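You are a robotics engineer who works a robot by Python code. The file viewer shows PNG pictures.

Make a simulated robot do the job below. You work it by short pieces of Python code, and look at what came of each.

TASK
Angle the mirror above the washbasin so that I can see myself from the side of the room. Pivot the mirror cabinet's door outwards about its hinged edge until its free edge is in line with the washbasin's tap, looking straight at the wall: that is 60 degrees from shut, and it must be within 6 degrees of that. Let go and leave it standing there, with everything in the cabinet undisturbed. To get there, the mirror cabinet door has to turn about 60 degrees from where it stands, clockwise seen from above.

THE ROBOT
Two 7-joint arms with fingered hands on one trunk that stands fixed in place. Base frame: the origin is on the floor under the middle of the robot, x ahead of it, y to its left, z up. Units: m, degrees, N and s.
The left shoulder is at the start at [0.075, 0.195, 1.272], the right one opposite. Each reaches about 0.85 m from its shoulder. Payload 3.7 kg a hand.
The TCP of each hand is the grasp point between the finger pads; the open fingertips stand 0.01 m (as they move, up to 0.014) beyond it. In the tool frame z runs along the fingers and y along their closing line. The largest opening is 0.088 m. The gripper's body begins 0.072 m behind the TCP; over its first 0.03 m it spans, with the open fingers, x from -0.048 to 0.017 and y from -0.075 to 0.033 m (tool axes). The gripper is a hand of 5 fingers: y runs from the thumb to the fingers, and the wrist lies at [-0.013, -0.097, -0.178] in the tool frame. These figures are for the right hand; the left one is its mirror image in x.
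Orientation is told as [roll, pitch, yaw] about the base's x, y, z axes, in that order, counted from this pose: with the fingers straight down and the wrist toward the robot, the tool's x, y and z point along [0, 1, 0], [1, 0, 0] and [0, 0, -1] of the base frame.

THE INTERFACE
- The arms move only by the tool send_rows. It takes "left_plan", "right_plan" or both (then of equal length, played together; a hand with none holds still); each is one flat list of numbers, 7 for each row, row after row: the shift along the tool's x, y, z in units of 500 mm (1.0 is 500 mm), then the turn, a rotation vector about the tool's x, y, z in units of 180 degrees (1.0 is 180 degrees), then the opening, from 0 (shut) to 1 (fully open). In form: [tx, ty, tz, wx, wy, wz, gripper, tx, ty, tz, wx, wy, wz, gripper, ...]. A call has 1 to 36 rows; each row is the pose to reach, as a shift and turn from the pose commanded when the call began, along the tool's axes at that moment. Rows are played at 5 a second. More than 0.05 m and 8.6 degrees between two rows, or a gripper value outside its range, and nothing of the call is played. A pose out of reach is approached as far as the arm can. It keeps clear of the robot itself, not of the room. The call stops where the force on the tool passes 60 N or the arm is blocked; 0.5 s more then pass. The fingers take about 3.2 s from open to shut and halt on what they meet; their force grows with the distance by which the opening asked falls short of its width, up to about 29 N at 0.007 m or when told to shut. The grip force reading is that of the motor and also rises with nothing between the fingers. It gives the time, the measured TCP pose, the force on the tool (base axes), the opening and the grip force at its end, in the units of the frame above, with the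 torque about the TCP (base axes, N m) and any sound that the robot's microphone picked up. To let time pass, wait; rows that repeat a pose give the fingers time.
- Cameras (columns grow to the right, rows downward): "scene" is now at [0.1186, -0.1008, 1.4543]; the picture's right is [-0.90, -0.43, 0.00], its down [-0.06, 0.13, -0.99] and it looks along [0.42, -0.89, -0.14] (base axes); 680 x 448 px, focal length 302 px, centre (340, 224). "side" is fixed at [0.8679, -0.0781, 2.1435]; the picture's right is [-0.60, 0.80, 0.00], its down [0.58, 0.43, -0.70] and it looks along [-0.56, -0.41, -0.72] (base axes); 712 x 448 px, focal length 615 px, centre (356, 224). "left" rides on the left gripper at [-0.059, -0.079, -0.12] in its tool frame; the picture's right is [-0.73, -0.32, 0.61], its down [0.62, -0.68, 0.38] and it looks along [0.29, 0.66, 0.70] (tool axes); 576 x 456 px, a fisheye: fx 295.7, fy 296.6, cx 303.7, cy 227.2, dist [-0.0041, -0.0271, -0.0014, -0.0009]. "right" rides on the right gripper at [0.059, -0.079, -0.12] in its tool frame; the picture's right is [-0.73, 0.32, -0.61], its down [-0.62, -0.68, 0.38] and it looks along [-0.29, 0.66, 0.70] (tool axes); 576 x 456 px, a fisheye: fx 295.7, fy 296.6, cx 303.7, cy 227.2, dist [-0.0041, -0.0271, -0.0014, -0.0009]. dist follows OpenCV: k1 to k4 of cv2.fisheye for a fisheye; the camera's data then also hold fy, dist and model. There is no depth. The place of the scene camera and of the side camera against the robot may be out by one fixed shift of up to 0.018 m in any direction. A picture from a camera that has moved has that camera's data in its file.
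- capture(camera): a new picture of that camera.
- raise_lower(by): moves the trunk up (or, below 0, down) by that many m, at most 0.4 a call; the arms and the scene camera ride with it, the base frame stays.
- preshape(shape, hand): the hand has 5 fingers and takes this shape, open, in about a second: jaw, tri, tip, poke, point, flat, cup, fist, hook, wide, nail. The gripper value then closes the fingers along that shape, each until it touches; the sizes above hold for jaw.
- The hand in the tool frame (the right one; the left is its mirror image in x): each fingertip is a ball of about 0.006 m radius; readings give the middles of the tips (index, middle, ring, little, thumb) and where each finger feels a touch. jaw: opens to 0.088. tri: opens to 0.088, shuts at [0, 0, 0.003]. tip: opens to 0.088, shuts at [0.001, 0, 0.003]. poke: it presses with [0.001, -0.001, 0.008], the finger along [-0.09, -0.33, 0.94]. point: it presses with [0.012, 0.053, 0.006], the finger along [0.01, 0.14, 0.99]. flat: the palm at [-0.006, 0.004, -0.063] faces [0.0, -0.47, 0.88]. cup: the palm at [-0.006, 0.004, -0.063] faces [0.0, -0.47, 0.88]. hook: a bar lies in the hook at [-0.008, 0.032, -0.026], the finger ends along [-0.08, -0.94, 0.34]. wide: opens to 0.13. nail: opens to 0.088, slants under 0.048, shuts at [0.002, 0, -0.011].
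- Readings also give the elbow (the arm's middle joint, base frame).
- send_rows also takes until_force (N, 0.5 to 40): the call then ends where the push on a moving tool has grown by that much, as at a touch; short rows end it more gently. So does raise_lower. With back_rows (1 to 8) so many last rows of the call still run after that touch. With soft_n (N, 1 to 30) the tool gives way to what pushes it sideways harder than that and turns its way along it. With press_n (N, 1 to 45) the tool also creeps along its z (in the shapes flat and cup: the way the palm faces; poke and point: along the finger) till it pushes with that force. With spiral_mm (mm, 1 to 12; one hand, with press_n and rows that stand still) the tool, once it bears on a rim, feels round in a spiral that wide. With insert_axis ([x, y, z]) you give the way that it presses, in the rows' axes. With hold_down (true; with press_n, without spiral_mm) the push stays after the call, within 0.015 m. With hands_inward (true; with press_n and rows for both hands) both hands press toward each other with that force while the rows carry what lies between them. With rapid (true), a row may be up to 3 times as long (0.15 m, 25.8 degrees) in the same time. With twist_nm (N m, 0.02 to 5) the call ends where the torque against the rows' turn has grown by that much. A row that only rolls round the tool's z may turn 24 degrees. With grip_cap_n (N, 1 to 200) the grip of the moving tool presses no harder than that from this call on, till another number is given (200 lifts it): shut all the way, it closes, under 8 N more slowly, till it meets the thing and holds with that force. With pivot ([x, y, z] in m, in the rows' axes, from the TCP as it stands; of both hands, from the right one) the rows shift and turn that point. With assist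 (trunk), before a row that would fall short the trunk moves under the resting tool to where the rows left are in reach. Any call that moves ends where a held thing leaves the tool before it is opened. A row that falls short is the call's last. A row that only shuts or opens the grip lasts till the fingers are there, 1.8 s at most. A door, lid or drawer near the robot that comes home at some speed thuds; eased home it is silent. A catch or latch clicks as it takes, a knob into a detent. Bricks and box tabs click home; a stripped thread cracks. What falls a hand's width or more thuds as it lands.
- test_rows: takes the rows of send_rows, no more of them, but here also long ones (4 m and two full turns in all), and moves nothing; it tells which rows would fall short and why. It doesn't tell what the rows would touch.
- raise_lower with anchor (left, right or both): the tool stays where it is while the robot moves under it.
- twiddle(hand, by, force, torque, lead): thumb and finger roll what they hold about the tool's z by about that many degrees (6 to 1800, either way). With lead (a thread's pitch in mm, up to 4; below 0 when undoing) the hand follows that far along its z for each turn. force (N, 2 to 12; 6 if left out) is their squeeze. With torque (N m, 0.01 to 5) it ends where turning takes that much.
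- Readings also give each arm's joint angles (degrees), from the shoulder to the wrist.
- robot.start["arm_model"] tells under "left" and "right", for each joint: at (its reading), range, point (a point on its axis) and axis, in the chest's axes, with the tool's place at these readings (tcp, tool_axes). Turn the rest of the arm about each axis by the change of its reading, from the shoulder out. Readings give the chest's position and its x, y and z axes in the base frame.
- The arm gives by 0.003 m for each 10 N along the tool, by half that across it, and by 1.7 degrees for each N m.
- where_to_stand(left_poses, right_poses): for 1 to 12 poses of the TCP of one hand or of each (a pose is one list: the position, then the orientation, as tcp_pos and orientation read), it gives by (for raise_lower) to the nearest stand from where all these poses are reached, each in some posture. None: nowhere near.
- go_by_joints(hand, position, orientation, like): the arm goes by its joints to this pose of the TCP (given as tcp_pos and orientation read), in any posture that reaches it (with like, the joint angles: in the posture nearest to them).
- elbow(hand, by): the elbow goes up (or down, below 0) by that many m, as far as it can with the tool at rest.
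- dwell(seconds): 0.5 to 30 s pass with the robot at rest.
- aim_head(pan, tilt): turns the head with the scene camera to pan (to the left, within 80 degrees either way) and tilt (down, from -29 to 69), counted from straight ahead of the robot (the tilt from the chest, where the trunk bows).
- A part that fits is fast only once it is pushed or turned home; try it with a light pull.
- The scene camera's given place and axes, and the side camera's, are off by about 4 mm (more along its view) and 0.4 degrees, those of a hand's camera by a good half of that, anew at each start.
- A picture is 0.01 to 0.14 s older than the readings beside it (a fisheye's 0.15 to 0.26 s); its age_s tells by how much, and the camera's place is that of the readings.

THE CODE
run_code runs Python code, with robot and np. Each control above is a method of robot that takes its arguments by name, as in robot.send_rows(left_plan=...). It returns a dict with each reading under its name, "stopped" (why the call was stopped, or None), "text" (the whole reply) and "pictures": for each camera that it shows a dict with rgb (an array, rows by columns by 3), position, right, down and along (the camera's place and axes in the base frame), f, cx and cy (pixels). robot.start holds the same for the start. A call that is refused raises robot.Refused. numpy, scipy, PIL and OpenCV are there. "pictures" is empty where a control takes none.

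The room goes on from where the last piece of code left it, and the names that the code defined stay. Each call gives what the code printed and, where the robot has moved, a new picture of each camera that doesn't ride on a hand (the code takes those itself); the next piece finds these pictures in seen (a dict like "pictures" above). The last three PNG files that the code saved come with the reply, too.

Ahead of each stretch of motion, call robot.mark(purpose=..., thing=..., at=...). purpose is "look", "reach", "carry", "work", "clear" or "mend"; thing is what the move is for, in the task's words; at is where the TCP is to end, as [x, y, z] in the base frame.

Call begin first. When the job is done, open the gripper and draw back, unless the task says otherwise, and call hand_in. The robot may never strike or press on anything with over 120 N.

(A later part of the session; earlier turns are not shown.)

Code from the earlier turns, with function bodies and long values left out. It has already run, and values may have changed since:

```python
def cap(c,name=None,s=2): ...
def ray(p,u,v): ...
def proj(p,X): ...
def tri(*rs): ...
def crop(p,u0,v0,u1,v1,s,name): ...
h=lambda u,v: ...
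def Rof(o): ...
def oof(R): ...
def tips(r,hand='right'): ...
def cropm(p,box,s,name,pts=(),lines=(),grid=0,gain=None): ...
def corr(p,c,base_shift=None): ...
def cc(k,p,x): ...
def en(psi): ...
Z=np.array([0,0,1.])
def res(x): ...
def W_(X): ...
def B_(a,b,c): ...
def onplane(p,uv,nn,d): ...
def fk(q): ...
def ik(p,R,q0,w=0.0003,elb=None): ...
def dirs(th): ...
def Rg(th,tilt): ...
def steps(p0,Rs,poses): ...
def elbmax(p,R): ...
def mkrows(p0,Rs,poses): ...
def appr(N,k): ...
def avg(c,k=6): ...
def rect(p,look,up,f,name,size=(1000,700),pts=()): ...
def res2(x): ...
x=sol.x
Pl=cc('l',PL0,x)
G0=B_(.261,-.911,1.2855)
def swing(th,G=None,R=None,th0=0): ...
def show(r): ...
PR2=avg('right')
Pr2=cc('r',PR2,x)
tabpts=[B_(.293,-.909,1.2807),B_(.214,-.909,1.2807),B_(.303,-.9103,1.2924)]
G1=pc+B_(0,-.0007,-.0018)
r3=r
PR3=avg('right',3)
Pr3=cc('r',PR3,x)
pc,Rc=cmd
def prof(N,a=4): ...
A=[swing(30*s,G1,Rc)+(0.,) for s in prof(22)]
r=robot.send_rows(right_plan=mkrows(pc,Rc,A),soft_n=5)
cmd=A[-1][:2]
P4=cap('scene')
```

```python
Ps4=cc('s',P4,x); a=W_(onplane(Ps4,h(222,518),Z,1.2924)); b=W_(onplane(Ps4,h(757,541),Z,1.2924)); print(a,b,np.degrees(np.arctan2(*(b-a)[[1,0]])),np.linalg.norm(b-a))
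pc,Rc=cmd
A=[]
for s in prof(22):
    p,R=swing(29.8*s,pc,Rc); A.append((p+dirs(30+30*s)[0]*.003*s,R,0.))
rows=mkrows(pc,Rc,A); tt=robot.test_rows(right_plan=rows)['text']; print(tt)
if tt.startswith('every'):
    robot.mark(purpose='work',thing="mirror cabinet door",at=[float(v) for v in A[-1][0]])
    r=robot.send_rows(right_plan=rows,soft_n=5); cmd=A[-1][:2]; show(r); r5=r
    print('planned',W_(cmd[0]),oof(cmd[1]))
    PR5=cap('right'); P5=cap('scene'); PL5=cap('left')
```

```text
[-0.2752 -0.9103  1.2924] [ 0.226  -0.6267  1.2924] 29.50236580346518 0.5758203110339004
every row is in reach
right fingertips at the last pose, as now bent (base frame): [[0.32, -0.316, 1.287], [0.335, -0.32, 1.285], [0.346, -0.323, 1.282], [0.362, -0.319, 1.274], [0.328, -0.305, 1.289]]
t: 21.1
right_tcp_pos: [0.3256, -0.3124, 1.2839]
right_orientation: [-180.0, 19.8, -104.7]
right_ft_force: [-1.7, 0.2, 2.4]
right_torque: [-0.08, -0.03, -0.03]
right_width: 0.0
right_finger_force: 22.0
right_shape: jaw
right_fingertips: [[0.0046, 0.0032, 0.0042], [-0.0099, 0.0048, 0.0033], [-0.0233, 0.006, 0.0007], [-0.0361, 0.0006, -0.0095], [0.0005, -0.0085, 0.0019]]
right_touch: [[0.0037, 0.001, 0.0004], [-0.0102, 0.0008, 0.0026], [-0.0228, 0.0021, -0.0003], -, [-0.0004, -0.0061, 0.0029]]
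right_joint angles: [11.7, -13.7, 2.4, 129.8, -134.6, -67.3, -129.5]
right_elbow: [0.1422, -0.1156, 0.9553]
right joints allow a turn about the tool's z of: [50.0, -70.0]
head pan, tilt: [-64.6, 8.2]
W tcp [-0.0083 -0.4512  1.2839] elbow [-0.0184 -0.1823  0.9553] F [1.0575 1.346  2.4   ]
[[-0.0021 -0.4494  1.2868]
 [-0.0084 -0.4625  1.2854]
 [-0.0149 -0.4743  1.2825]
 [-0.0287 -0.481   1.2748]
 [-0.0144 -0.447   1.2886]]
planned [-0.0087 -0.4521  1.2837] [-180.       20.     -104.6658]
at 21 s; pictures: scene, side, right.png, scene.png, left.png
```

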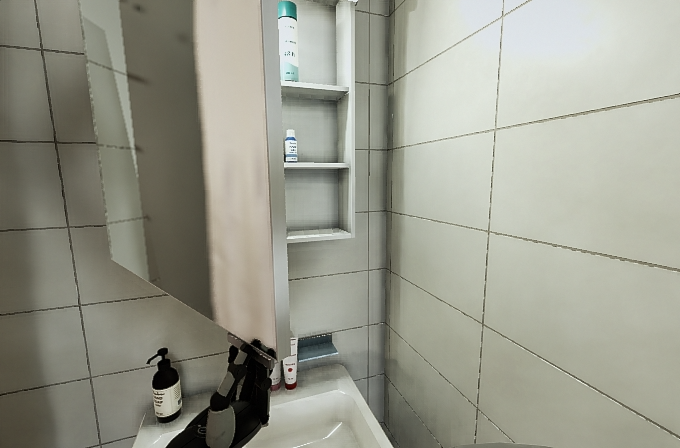

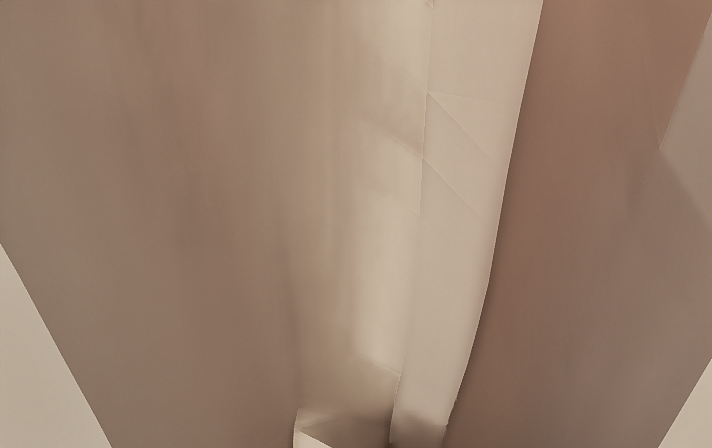

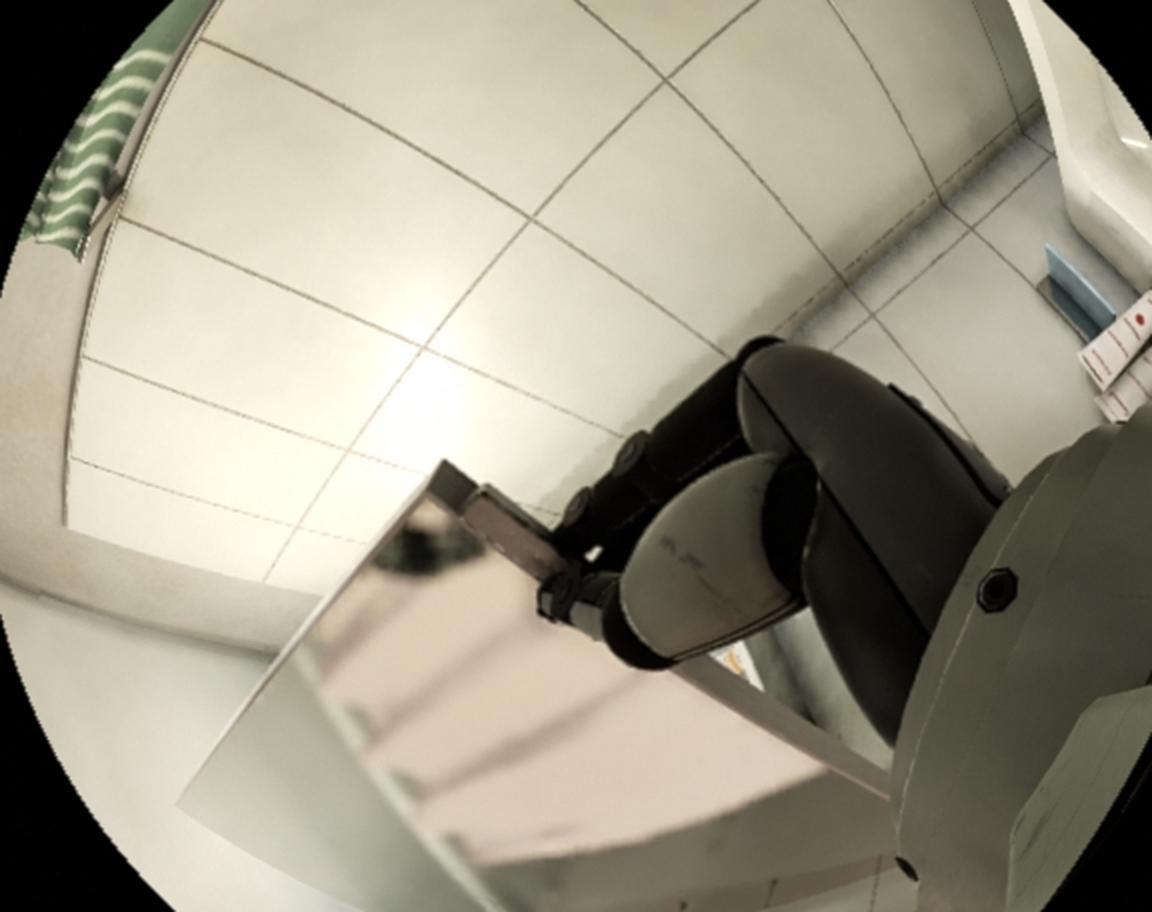

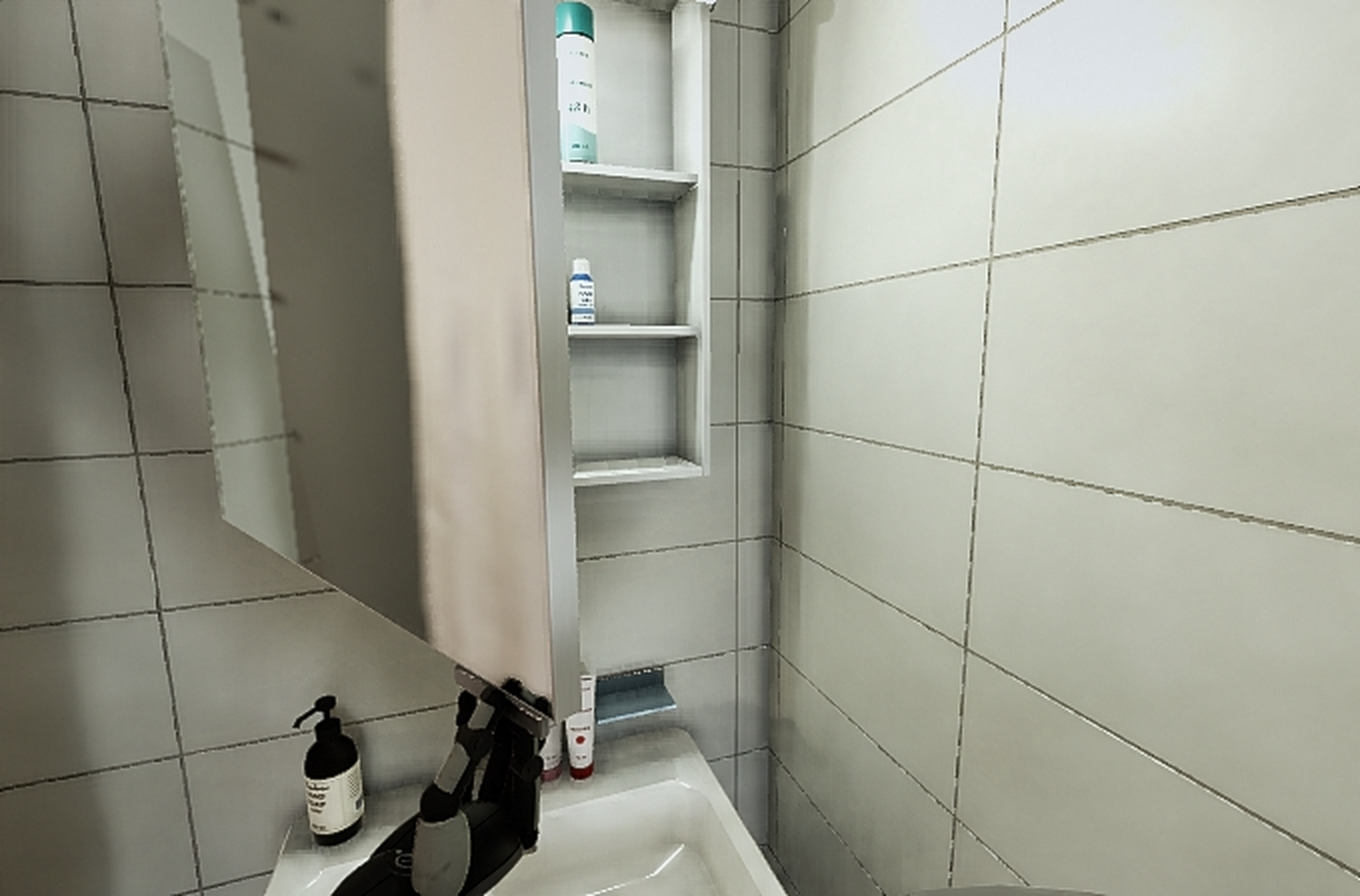

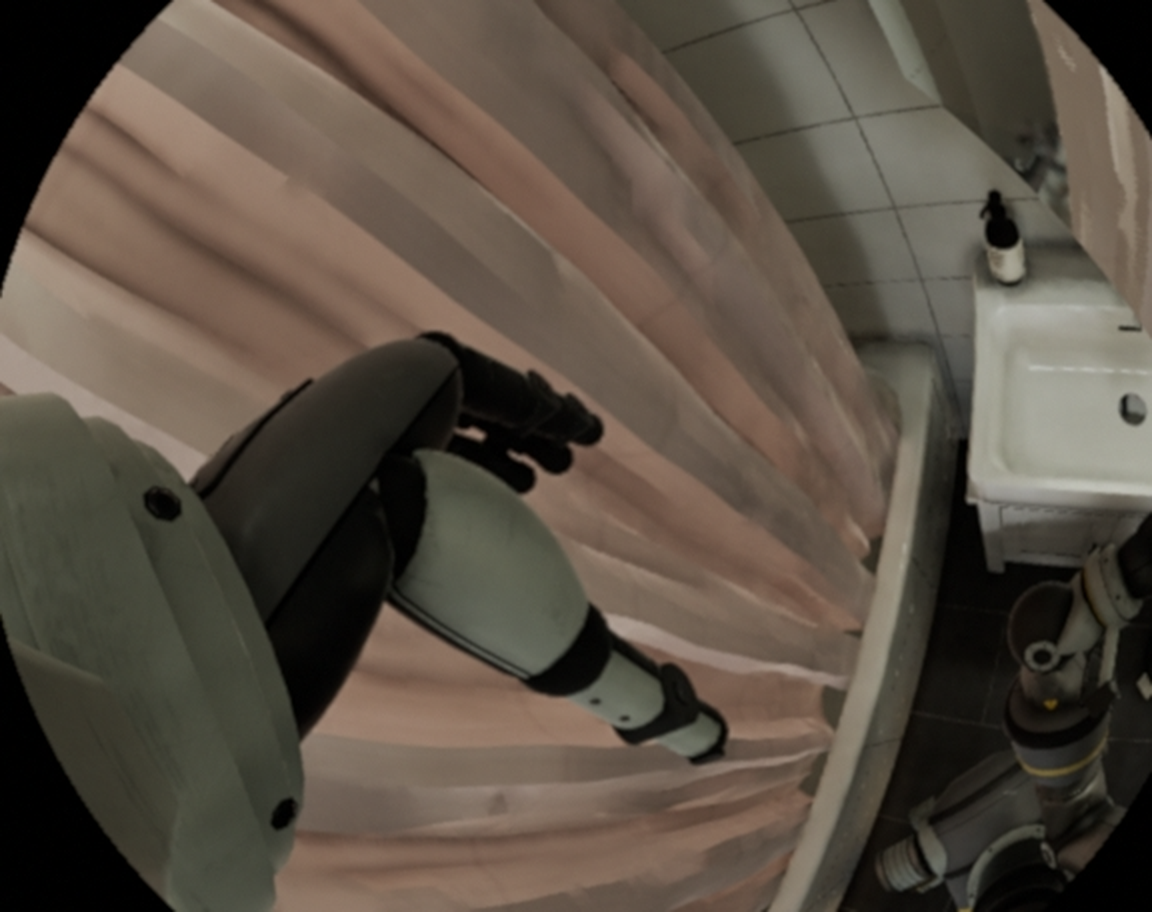

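```python
Ps5=cc('s',P5,x); a=W_(onplane(Ps5,h(222,519),Z,1.2924)); b=W_(onplane(Ps5,h(554,720),Z,1.2924)); print(a,b,np.degrees(np.arctan2(*(b-a)[[1,0]])),np.linalg.norm(b-a))
ch=np.linalg.norm((np.array(r5['right_tcp_pos'])-r3['right_tcp_pos'])[:2]); print('by chord',np.degrees(2*np.arcsin(ch/2/.533)))
pc,Rc=cmd; d,m=dirs(60)
END=pc-Z*.085+m*.07-d*.02; C=pc-Z*.075
OUT=[(pc,Rc,.45)]
for s in np.linspace(0,1,10)[1:]:
    t=.5-.5*np.cos(np.pi*s); OUT.append(((1-t)**2*pc+2*t*(1-t)*C+t*t*END,Rc,.45+.55*s))
print(robot.test_rows(right_plan=mkrows(pc,Rc,OUT))['text'])
q,er=ik(END,Rc,np.array(r5['right_joint angles'])); print(q.round(0),er,fk(q)[2][[3,5]],W_(fk(q)[2][5]),W_(END))
# bath rim / curtain place
print([W_(onplane(Pl,h(*uv),Z,.57)) for uv in [(880,540),(850,690),(810,790)]])
```

```text
[-0.2739 -0.9052  1.2924] [ 0.011  -0.4123  1.2924] 59.96349736359195 0.569360970225948
by chord 59.92017870126492
every row is in reach
right fingertips at the last pose, as now bent (base frame): [[0.358, -0.253, 1.202], [0.372, -0.258, 1.2], [0.385, -0.261, 1.197], [0.399, -0.257, 1.189], [0.366, -0.243, 1.204]]
[   9.  -16.   -4.  112. -142.  -85. -118.] 9.867934822109628e-05 [[ 0.1261 -0.1026  0.9549]
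 [ 0.4145 -0.1066  1.0648]] [-0.2169 -0.369   1.0648] [-0.0793 -0.4344  1.1987]
[array([-0.4739, -0.5804,  0.57  ]), array([-0.4656, -0.2919,  0.57  ]), array([-0.483 , -0.0893,  0.57  ])]
at 21 s; pictures: scene, side
```

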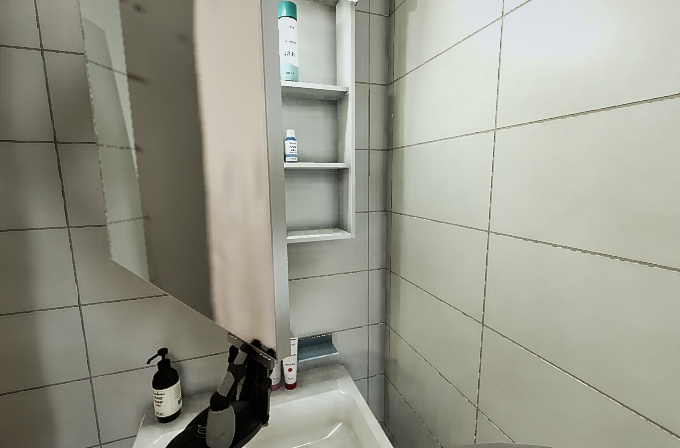

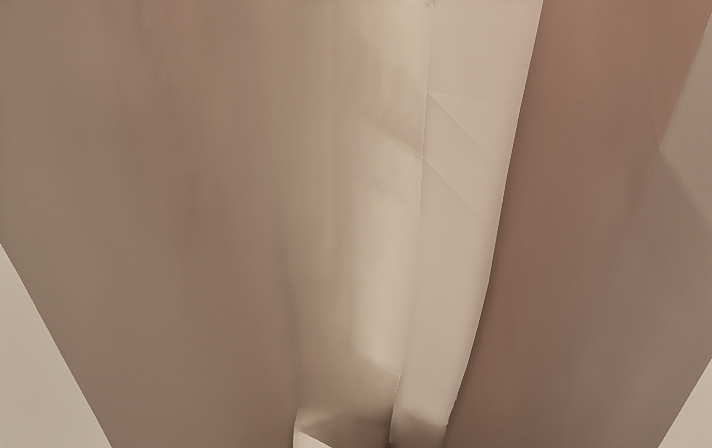

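```python
END=pc-Z*.12+m*.06-d*.01; C=pc-Z*.09
robot.mark(purpose='clear',thing="mirror cabinet door",at=[float(v) for v in END])
r=robot.send_rows(right_plan=mkrows(pc,Rc,[(pc,Rc,.45)])); show(r)
PR6=cap('right')
```

```text
t: 22.9
right_tcp_pos: [0.3263, -0.3123, 1.2838]
right_orientation: [180.1, 19.9, -104.6]
right_ft_force: [-0.2, -0.8, -0.6]
right_mean force: [-0.61, 0.07, 0.32]
right_torque: [0.0, -0.01, 0.01]
right_width: 0.0391
right_finger_force: 0.0
right_shape: jaw
right_fingertips: [[0.0047, 0.0253, 0.0031], [-0.009, 0.0259, 0.003], [-0.0231, 0.0262, -0.0004], [-0.0354, 0.0282, -0.01], [0.0004, -0.0268, 0.0027]]
right_joint angles: [11.6, -13.7, 2.5, 129.8, -134.4, -67.3, -129.4]
right_elbow: [0.144, -0.1165, 0.9535]
right joints allow a turn about the tool's z of: [50.0, -70.0]
head pan, tilt: [-64.6, 8.2]
W tcp [-0.0088 -0.4516  1.2838] elbow [-0.019  -0.1842  0.9535] F [ 0.7081 -0.4226 -0.6   ]
[[ 0.015  -0.46    1.2781]
 [ 0.0085 -0.4721  1.2778]
 [ 0.0007 -0.4839  1.2745]
 [-0.0067 -0.4938  1.2649]
 [-0.0296 -0.439   1.2955]]
at 23 s; pictures: scene, side, right.png
```

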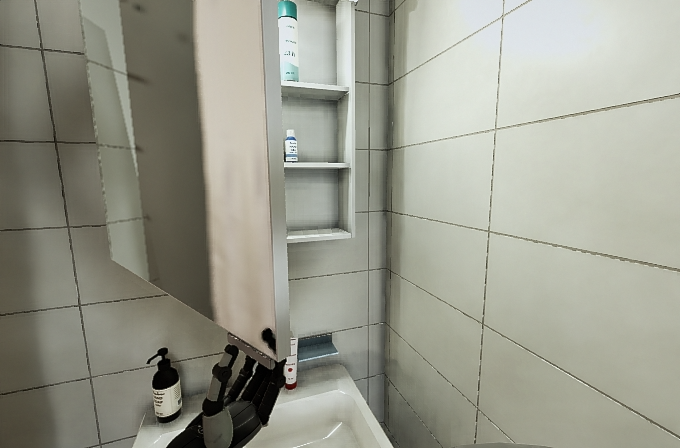

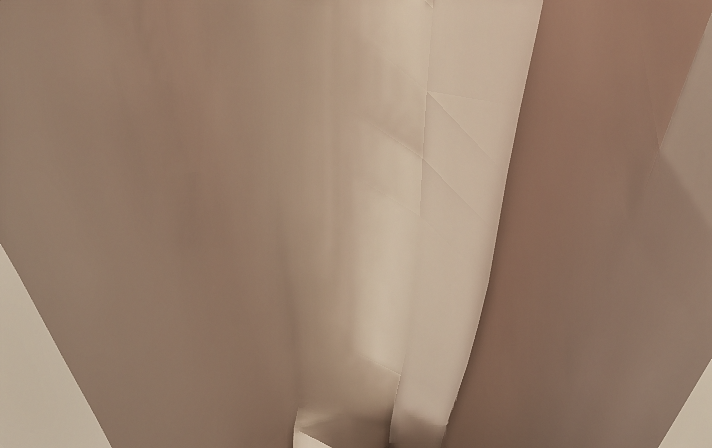

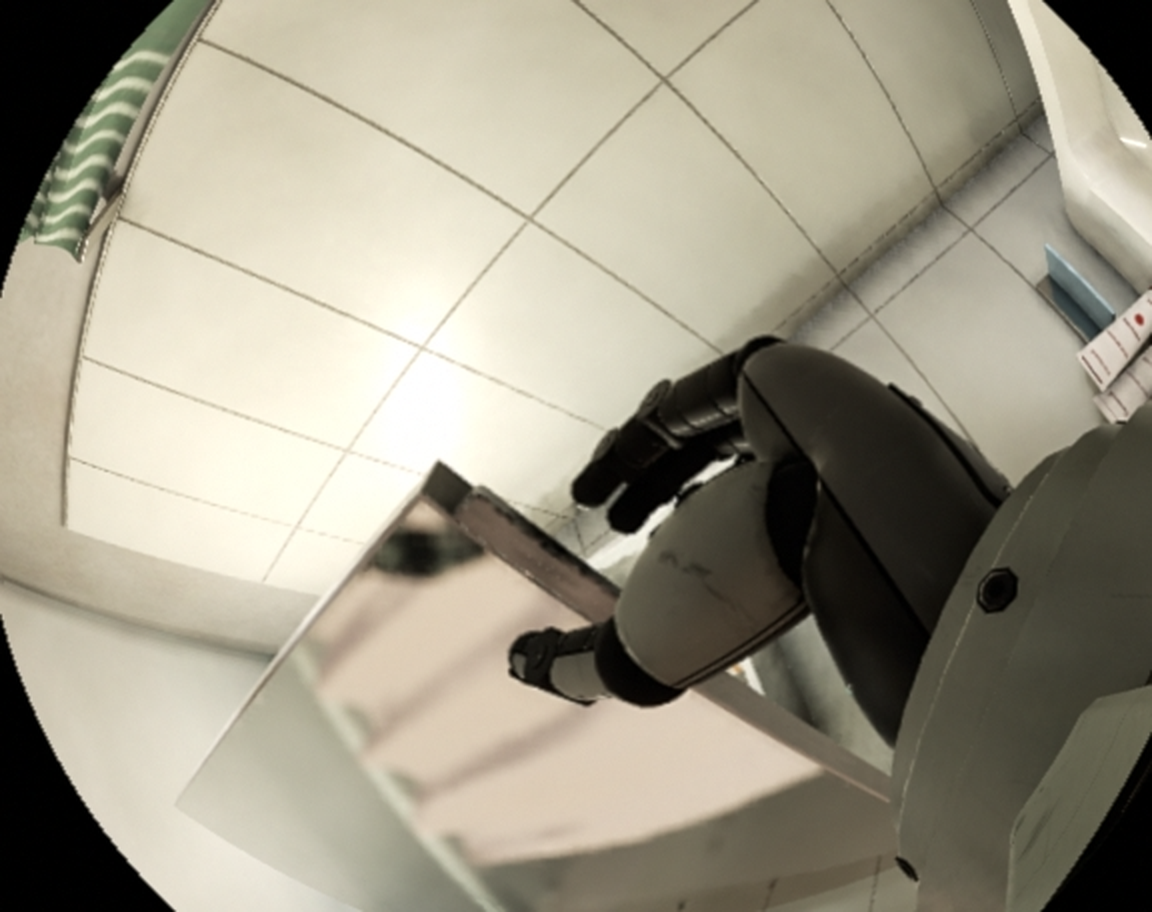

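```python
OUT=[]
for s in np.linspace(0,1,11)[1:]:
    t=.5-.5*np.cos(np.pi*s); OUT.append(((1-t)**2*pc+2*t*(1-t)*C+t*t*END,Rc,min(1.,.45+.55*s)))
rows=mkrows(pc,Rc,OUT); tt=robot.test_rows(right_plan=rows)['text']; print(tt)
if tt.startswith('every'):
    robot.mark(purpose='clear',thing="mirror cabinet door",at=[float(v) for v in END])
    r=robot.send_rows(right_plan=rows); show(r)
    P7=cc('s',robot.capture(camera='scene')['pictures']['scene'],x)
    H0=B_(-.2753,-.9103,1.2924)
    cropm(P7,(60,200,420,448),3,'a',lines=[(H0,H0+dirs(t)[0]*.578) for t in (54,60,66)],grid=20)
    PR7=cap('right')
```

```text
every row is in reach
right fingertips at the last pose, as now bent (base frame): [[0.341, -0.28, 1.158], [0.354, -0.284, 1.158], [0.368, -0.287, 1.155], [0.381, -0.288, 1.145], [0.358, -0.234, 1.176]]
t: 25.4
right_tcp_pos: [0.352, -0.2572, 1.1641]
right_orientation: [180.1, 19.9, -104.6]
right_ft_force: [-0.3, -0.5, 0.1]
right_torque: [-0.01, 0.0, -0.03]
right_width: 0.0809
right_finger_force: 0.0
right_shape: jaw
right_fingertips: [[0.0049, 0.0476, 0.003], [-0.009, 0.048, 0.0032], [-0.0236, 0.0477, 0.0003], [-0.0354, 0.0459, -0.0156], [0.0008, -0.049, 0.0013]]
right_joint angles: [7.7, 2.4, -16.3, 110.1, -130.1, -101.9, -126.7]
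right_elbow: [0.1178, -0.2002, 0.9405]
right joints allow a turn about the tool's z of: [230.0, -70.0]
head pan, tilt: [-64.6, 8.2]
W tcp [-0.066  -0.4309  1.1641] elbow [ 0.0588 -0.2247  0.9405] F [ 0.566  -0.1401  0.1   ]
[[-0.024  -0.4498  1.1507]
 [-0.0306 -0.462   1.1508]
 [-0.0391 -0.474   1.1482]
 [-0.0512 -0.4806  1.1339]
 [-0.105  -0.4072  1.182 ]]
at 25 s; pictures: scene, side, a.png, right.png
```

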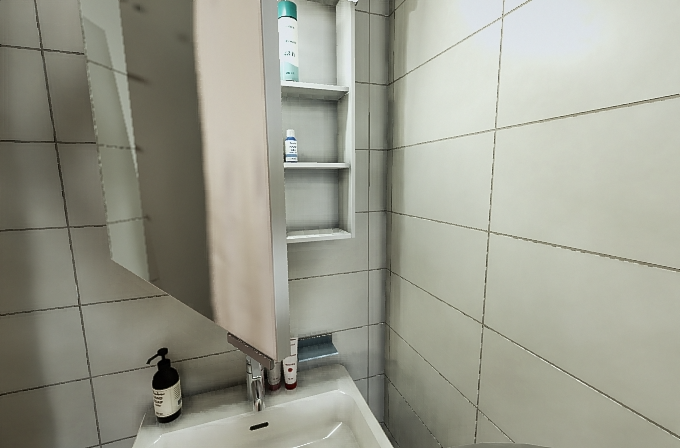

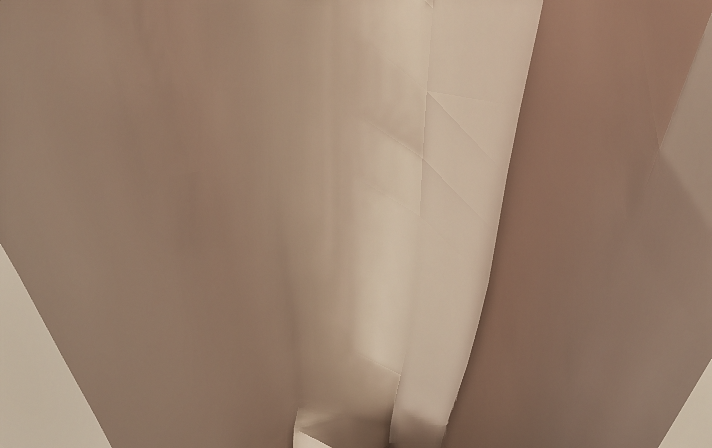

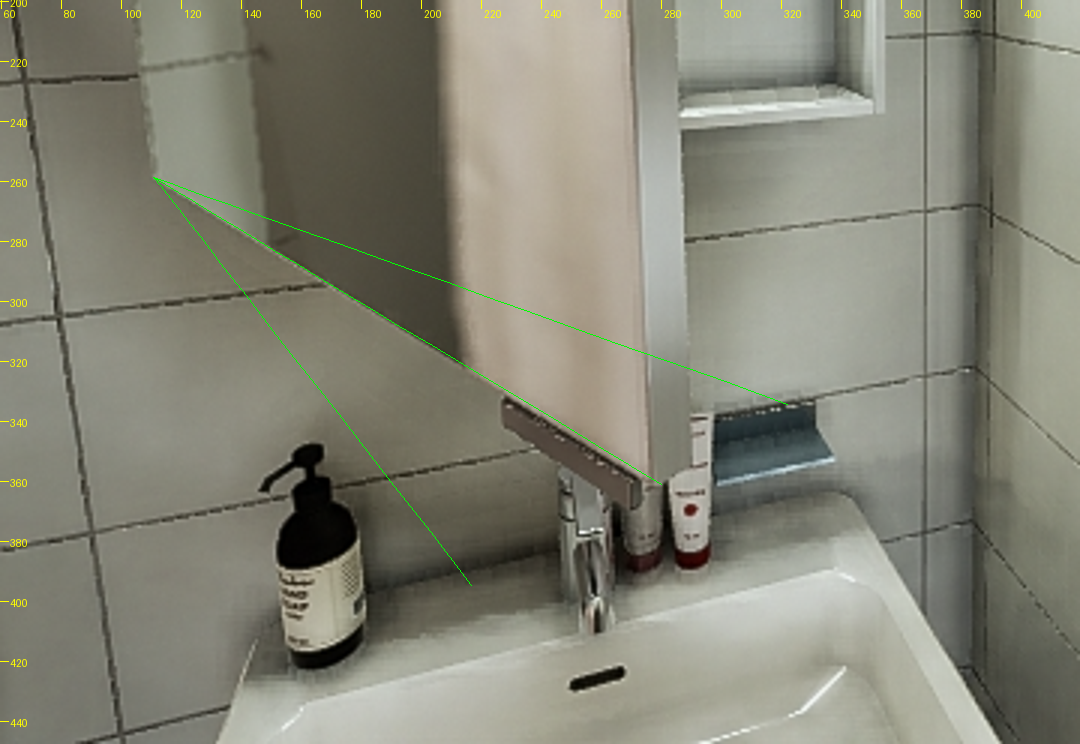

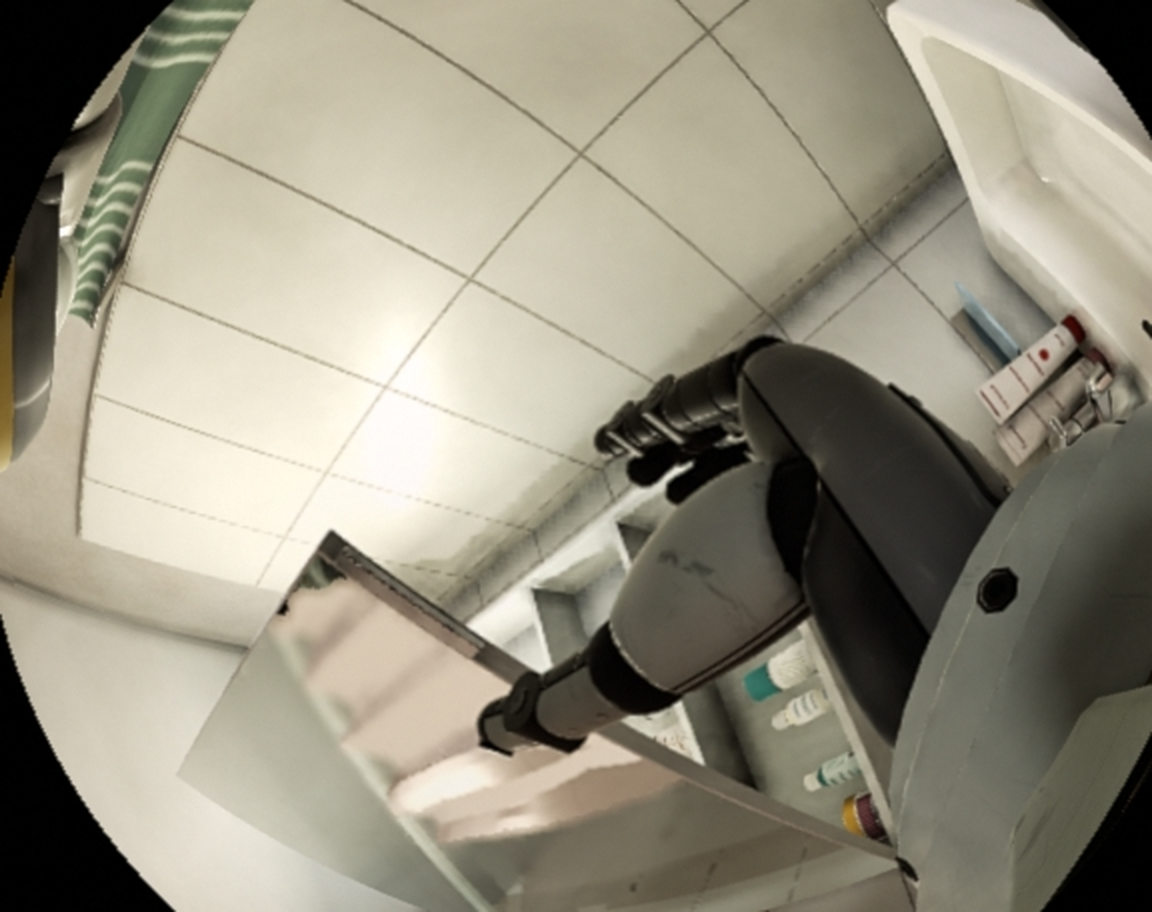

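Request:
hand_in()

```text
Handed in.
```

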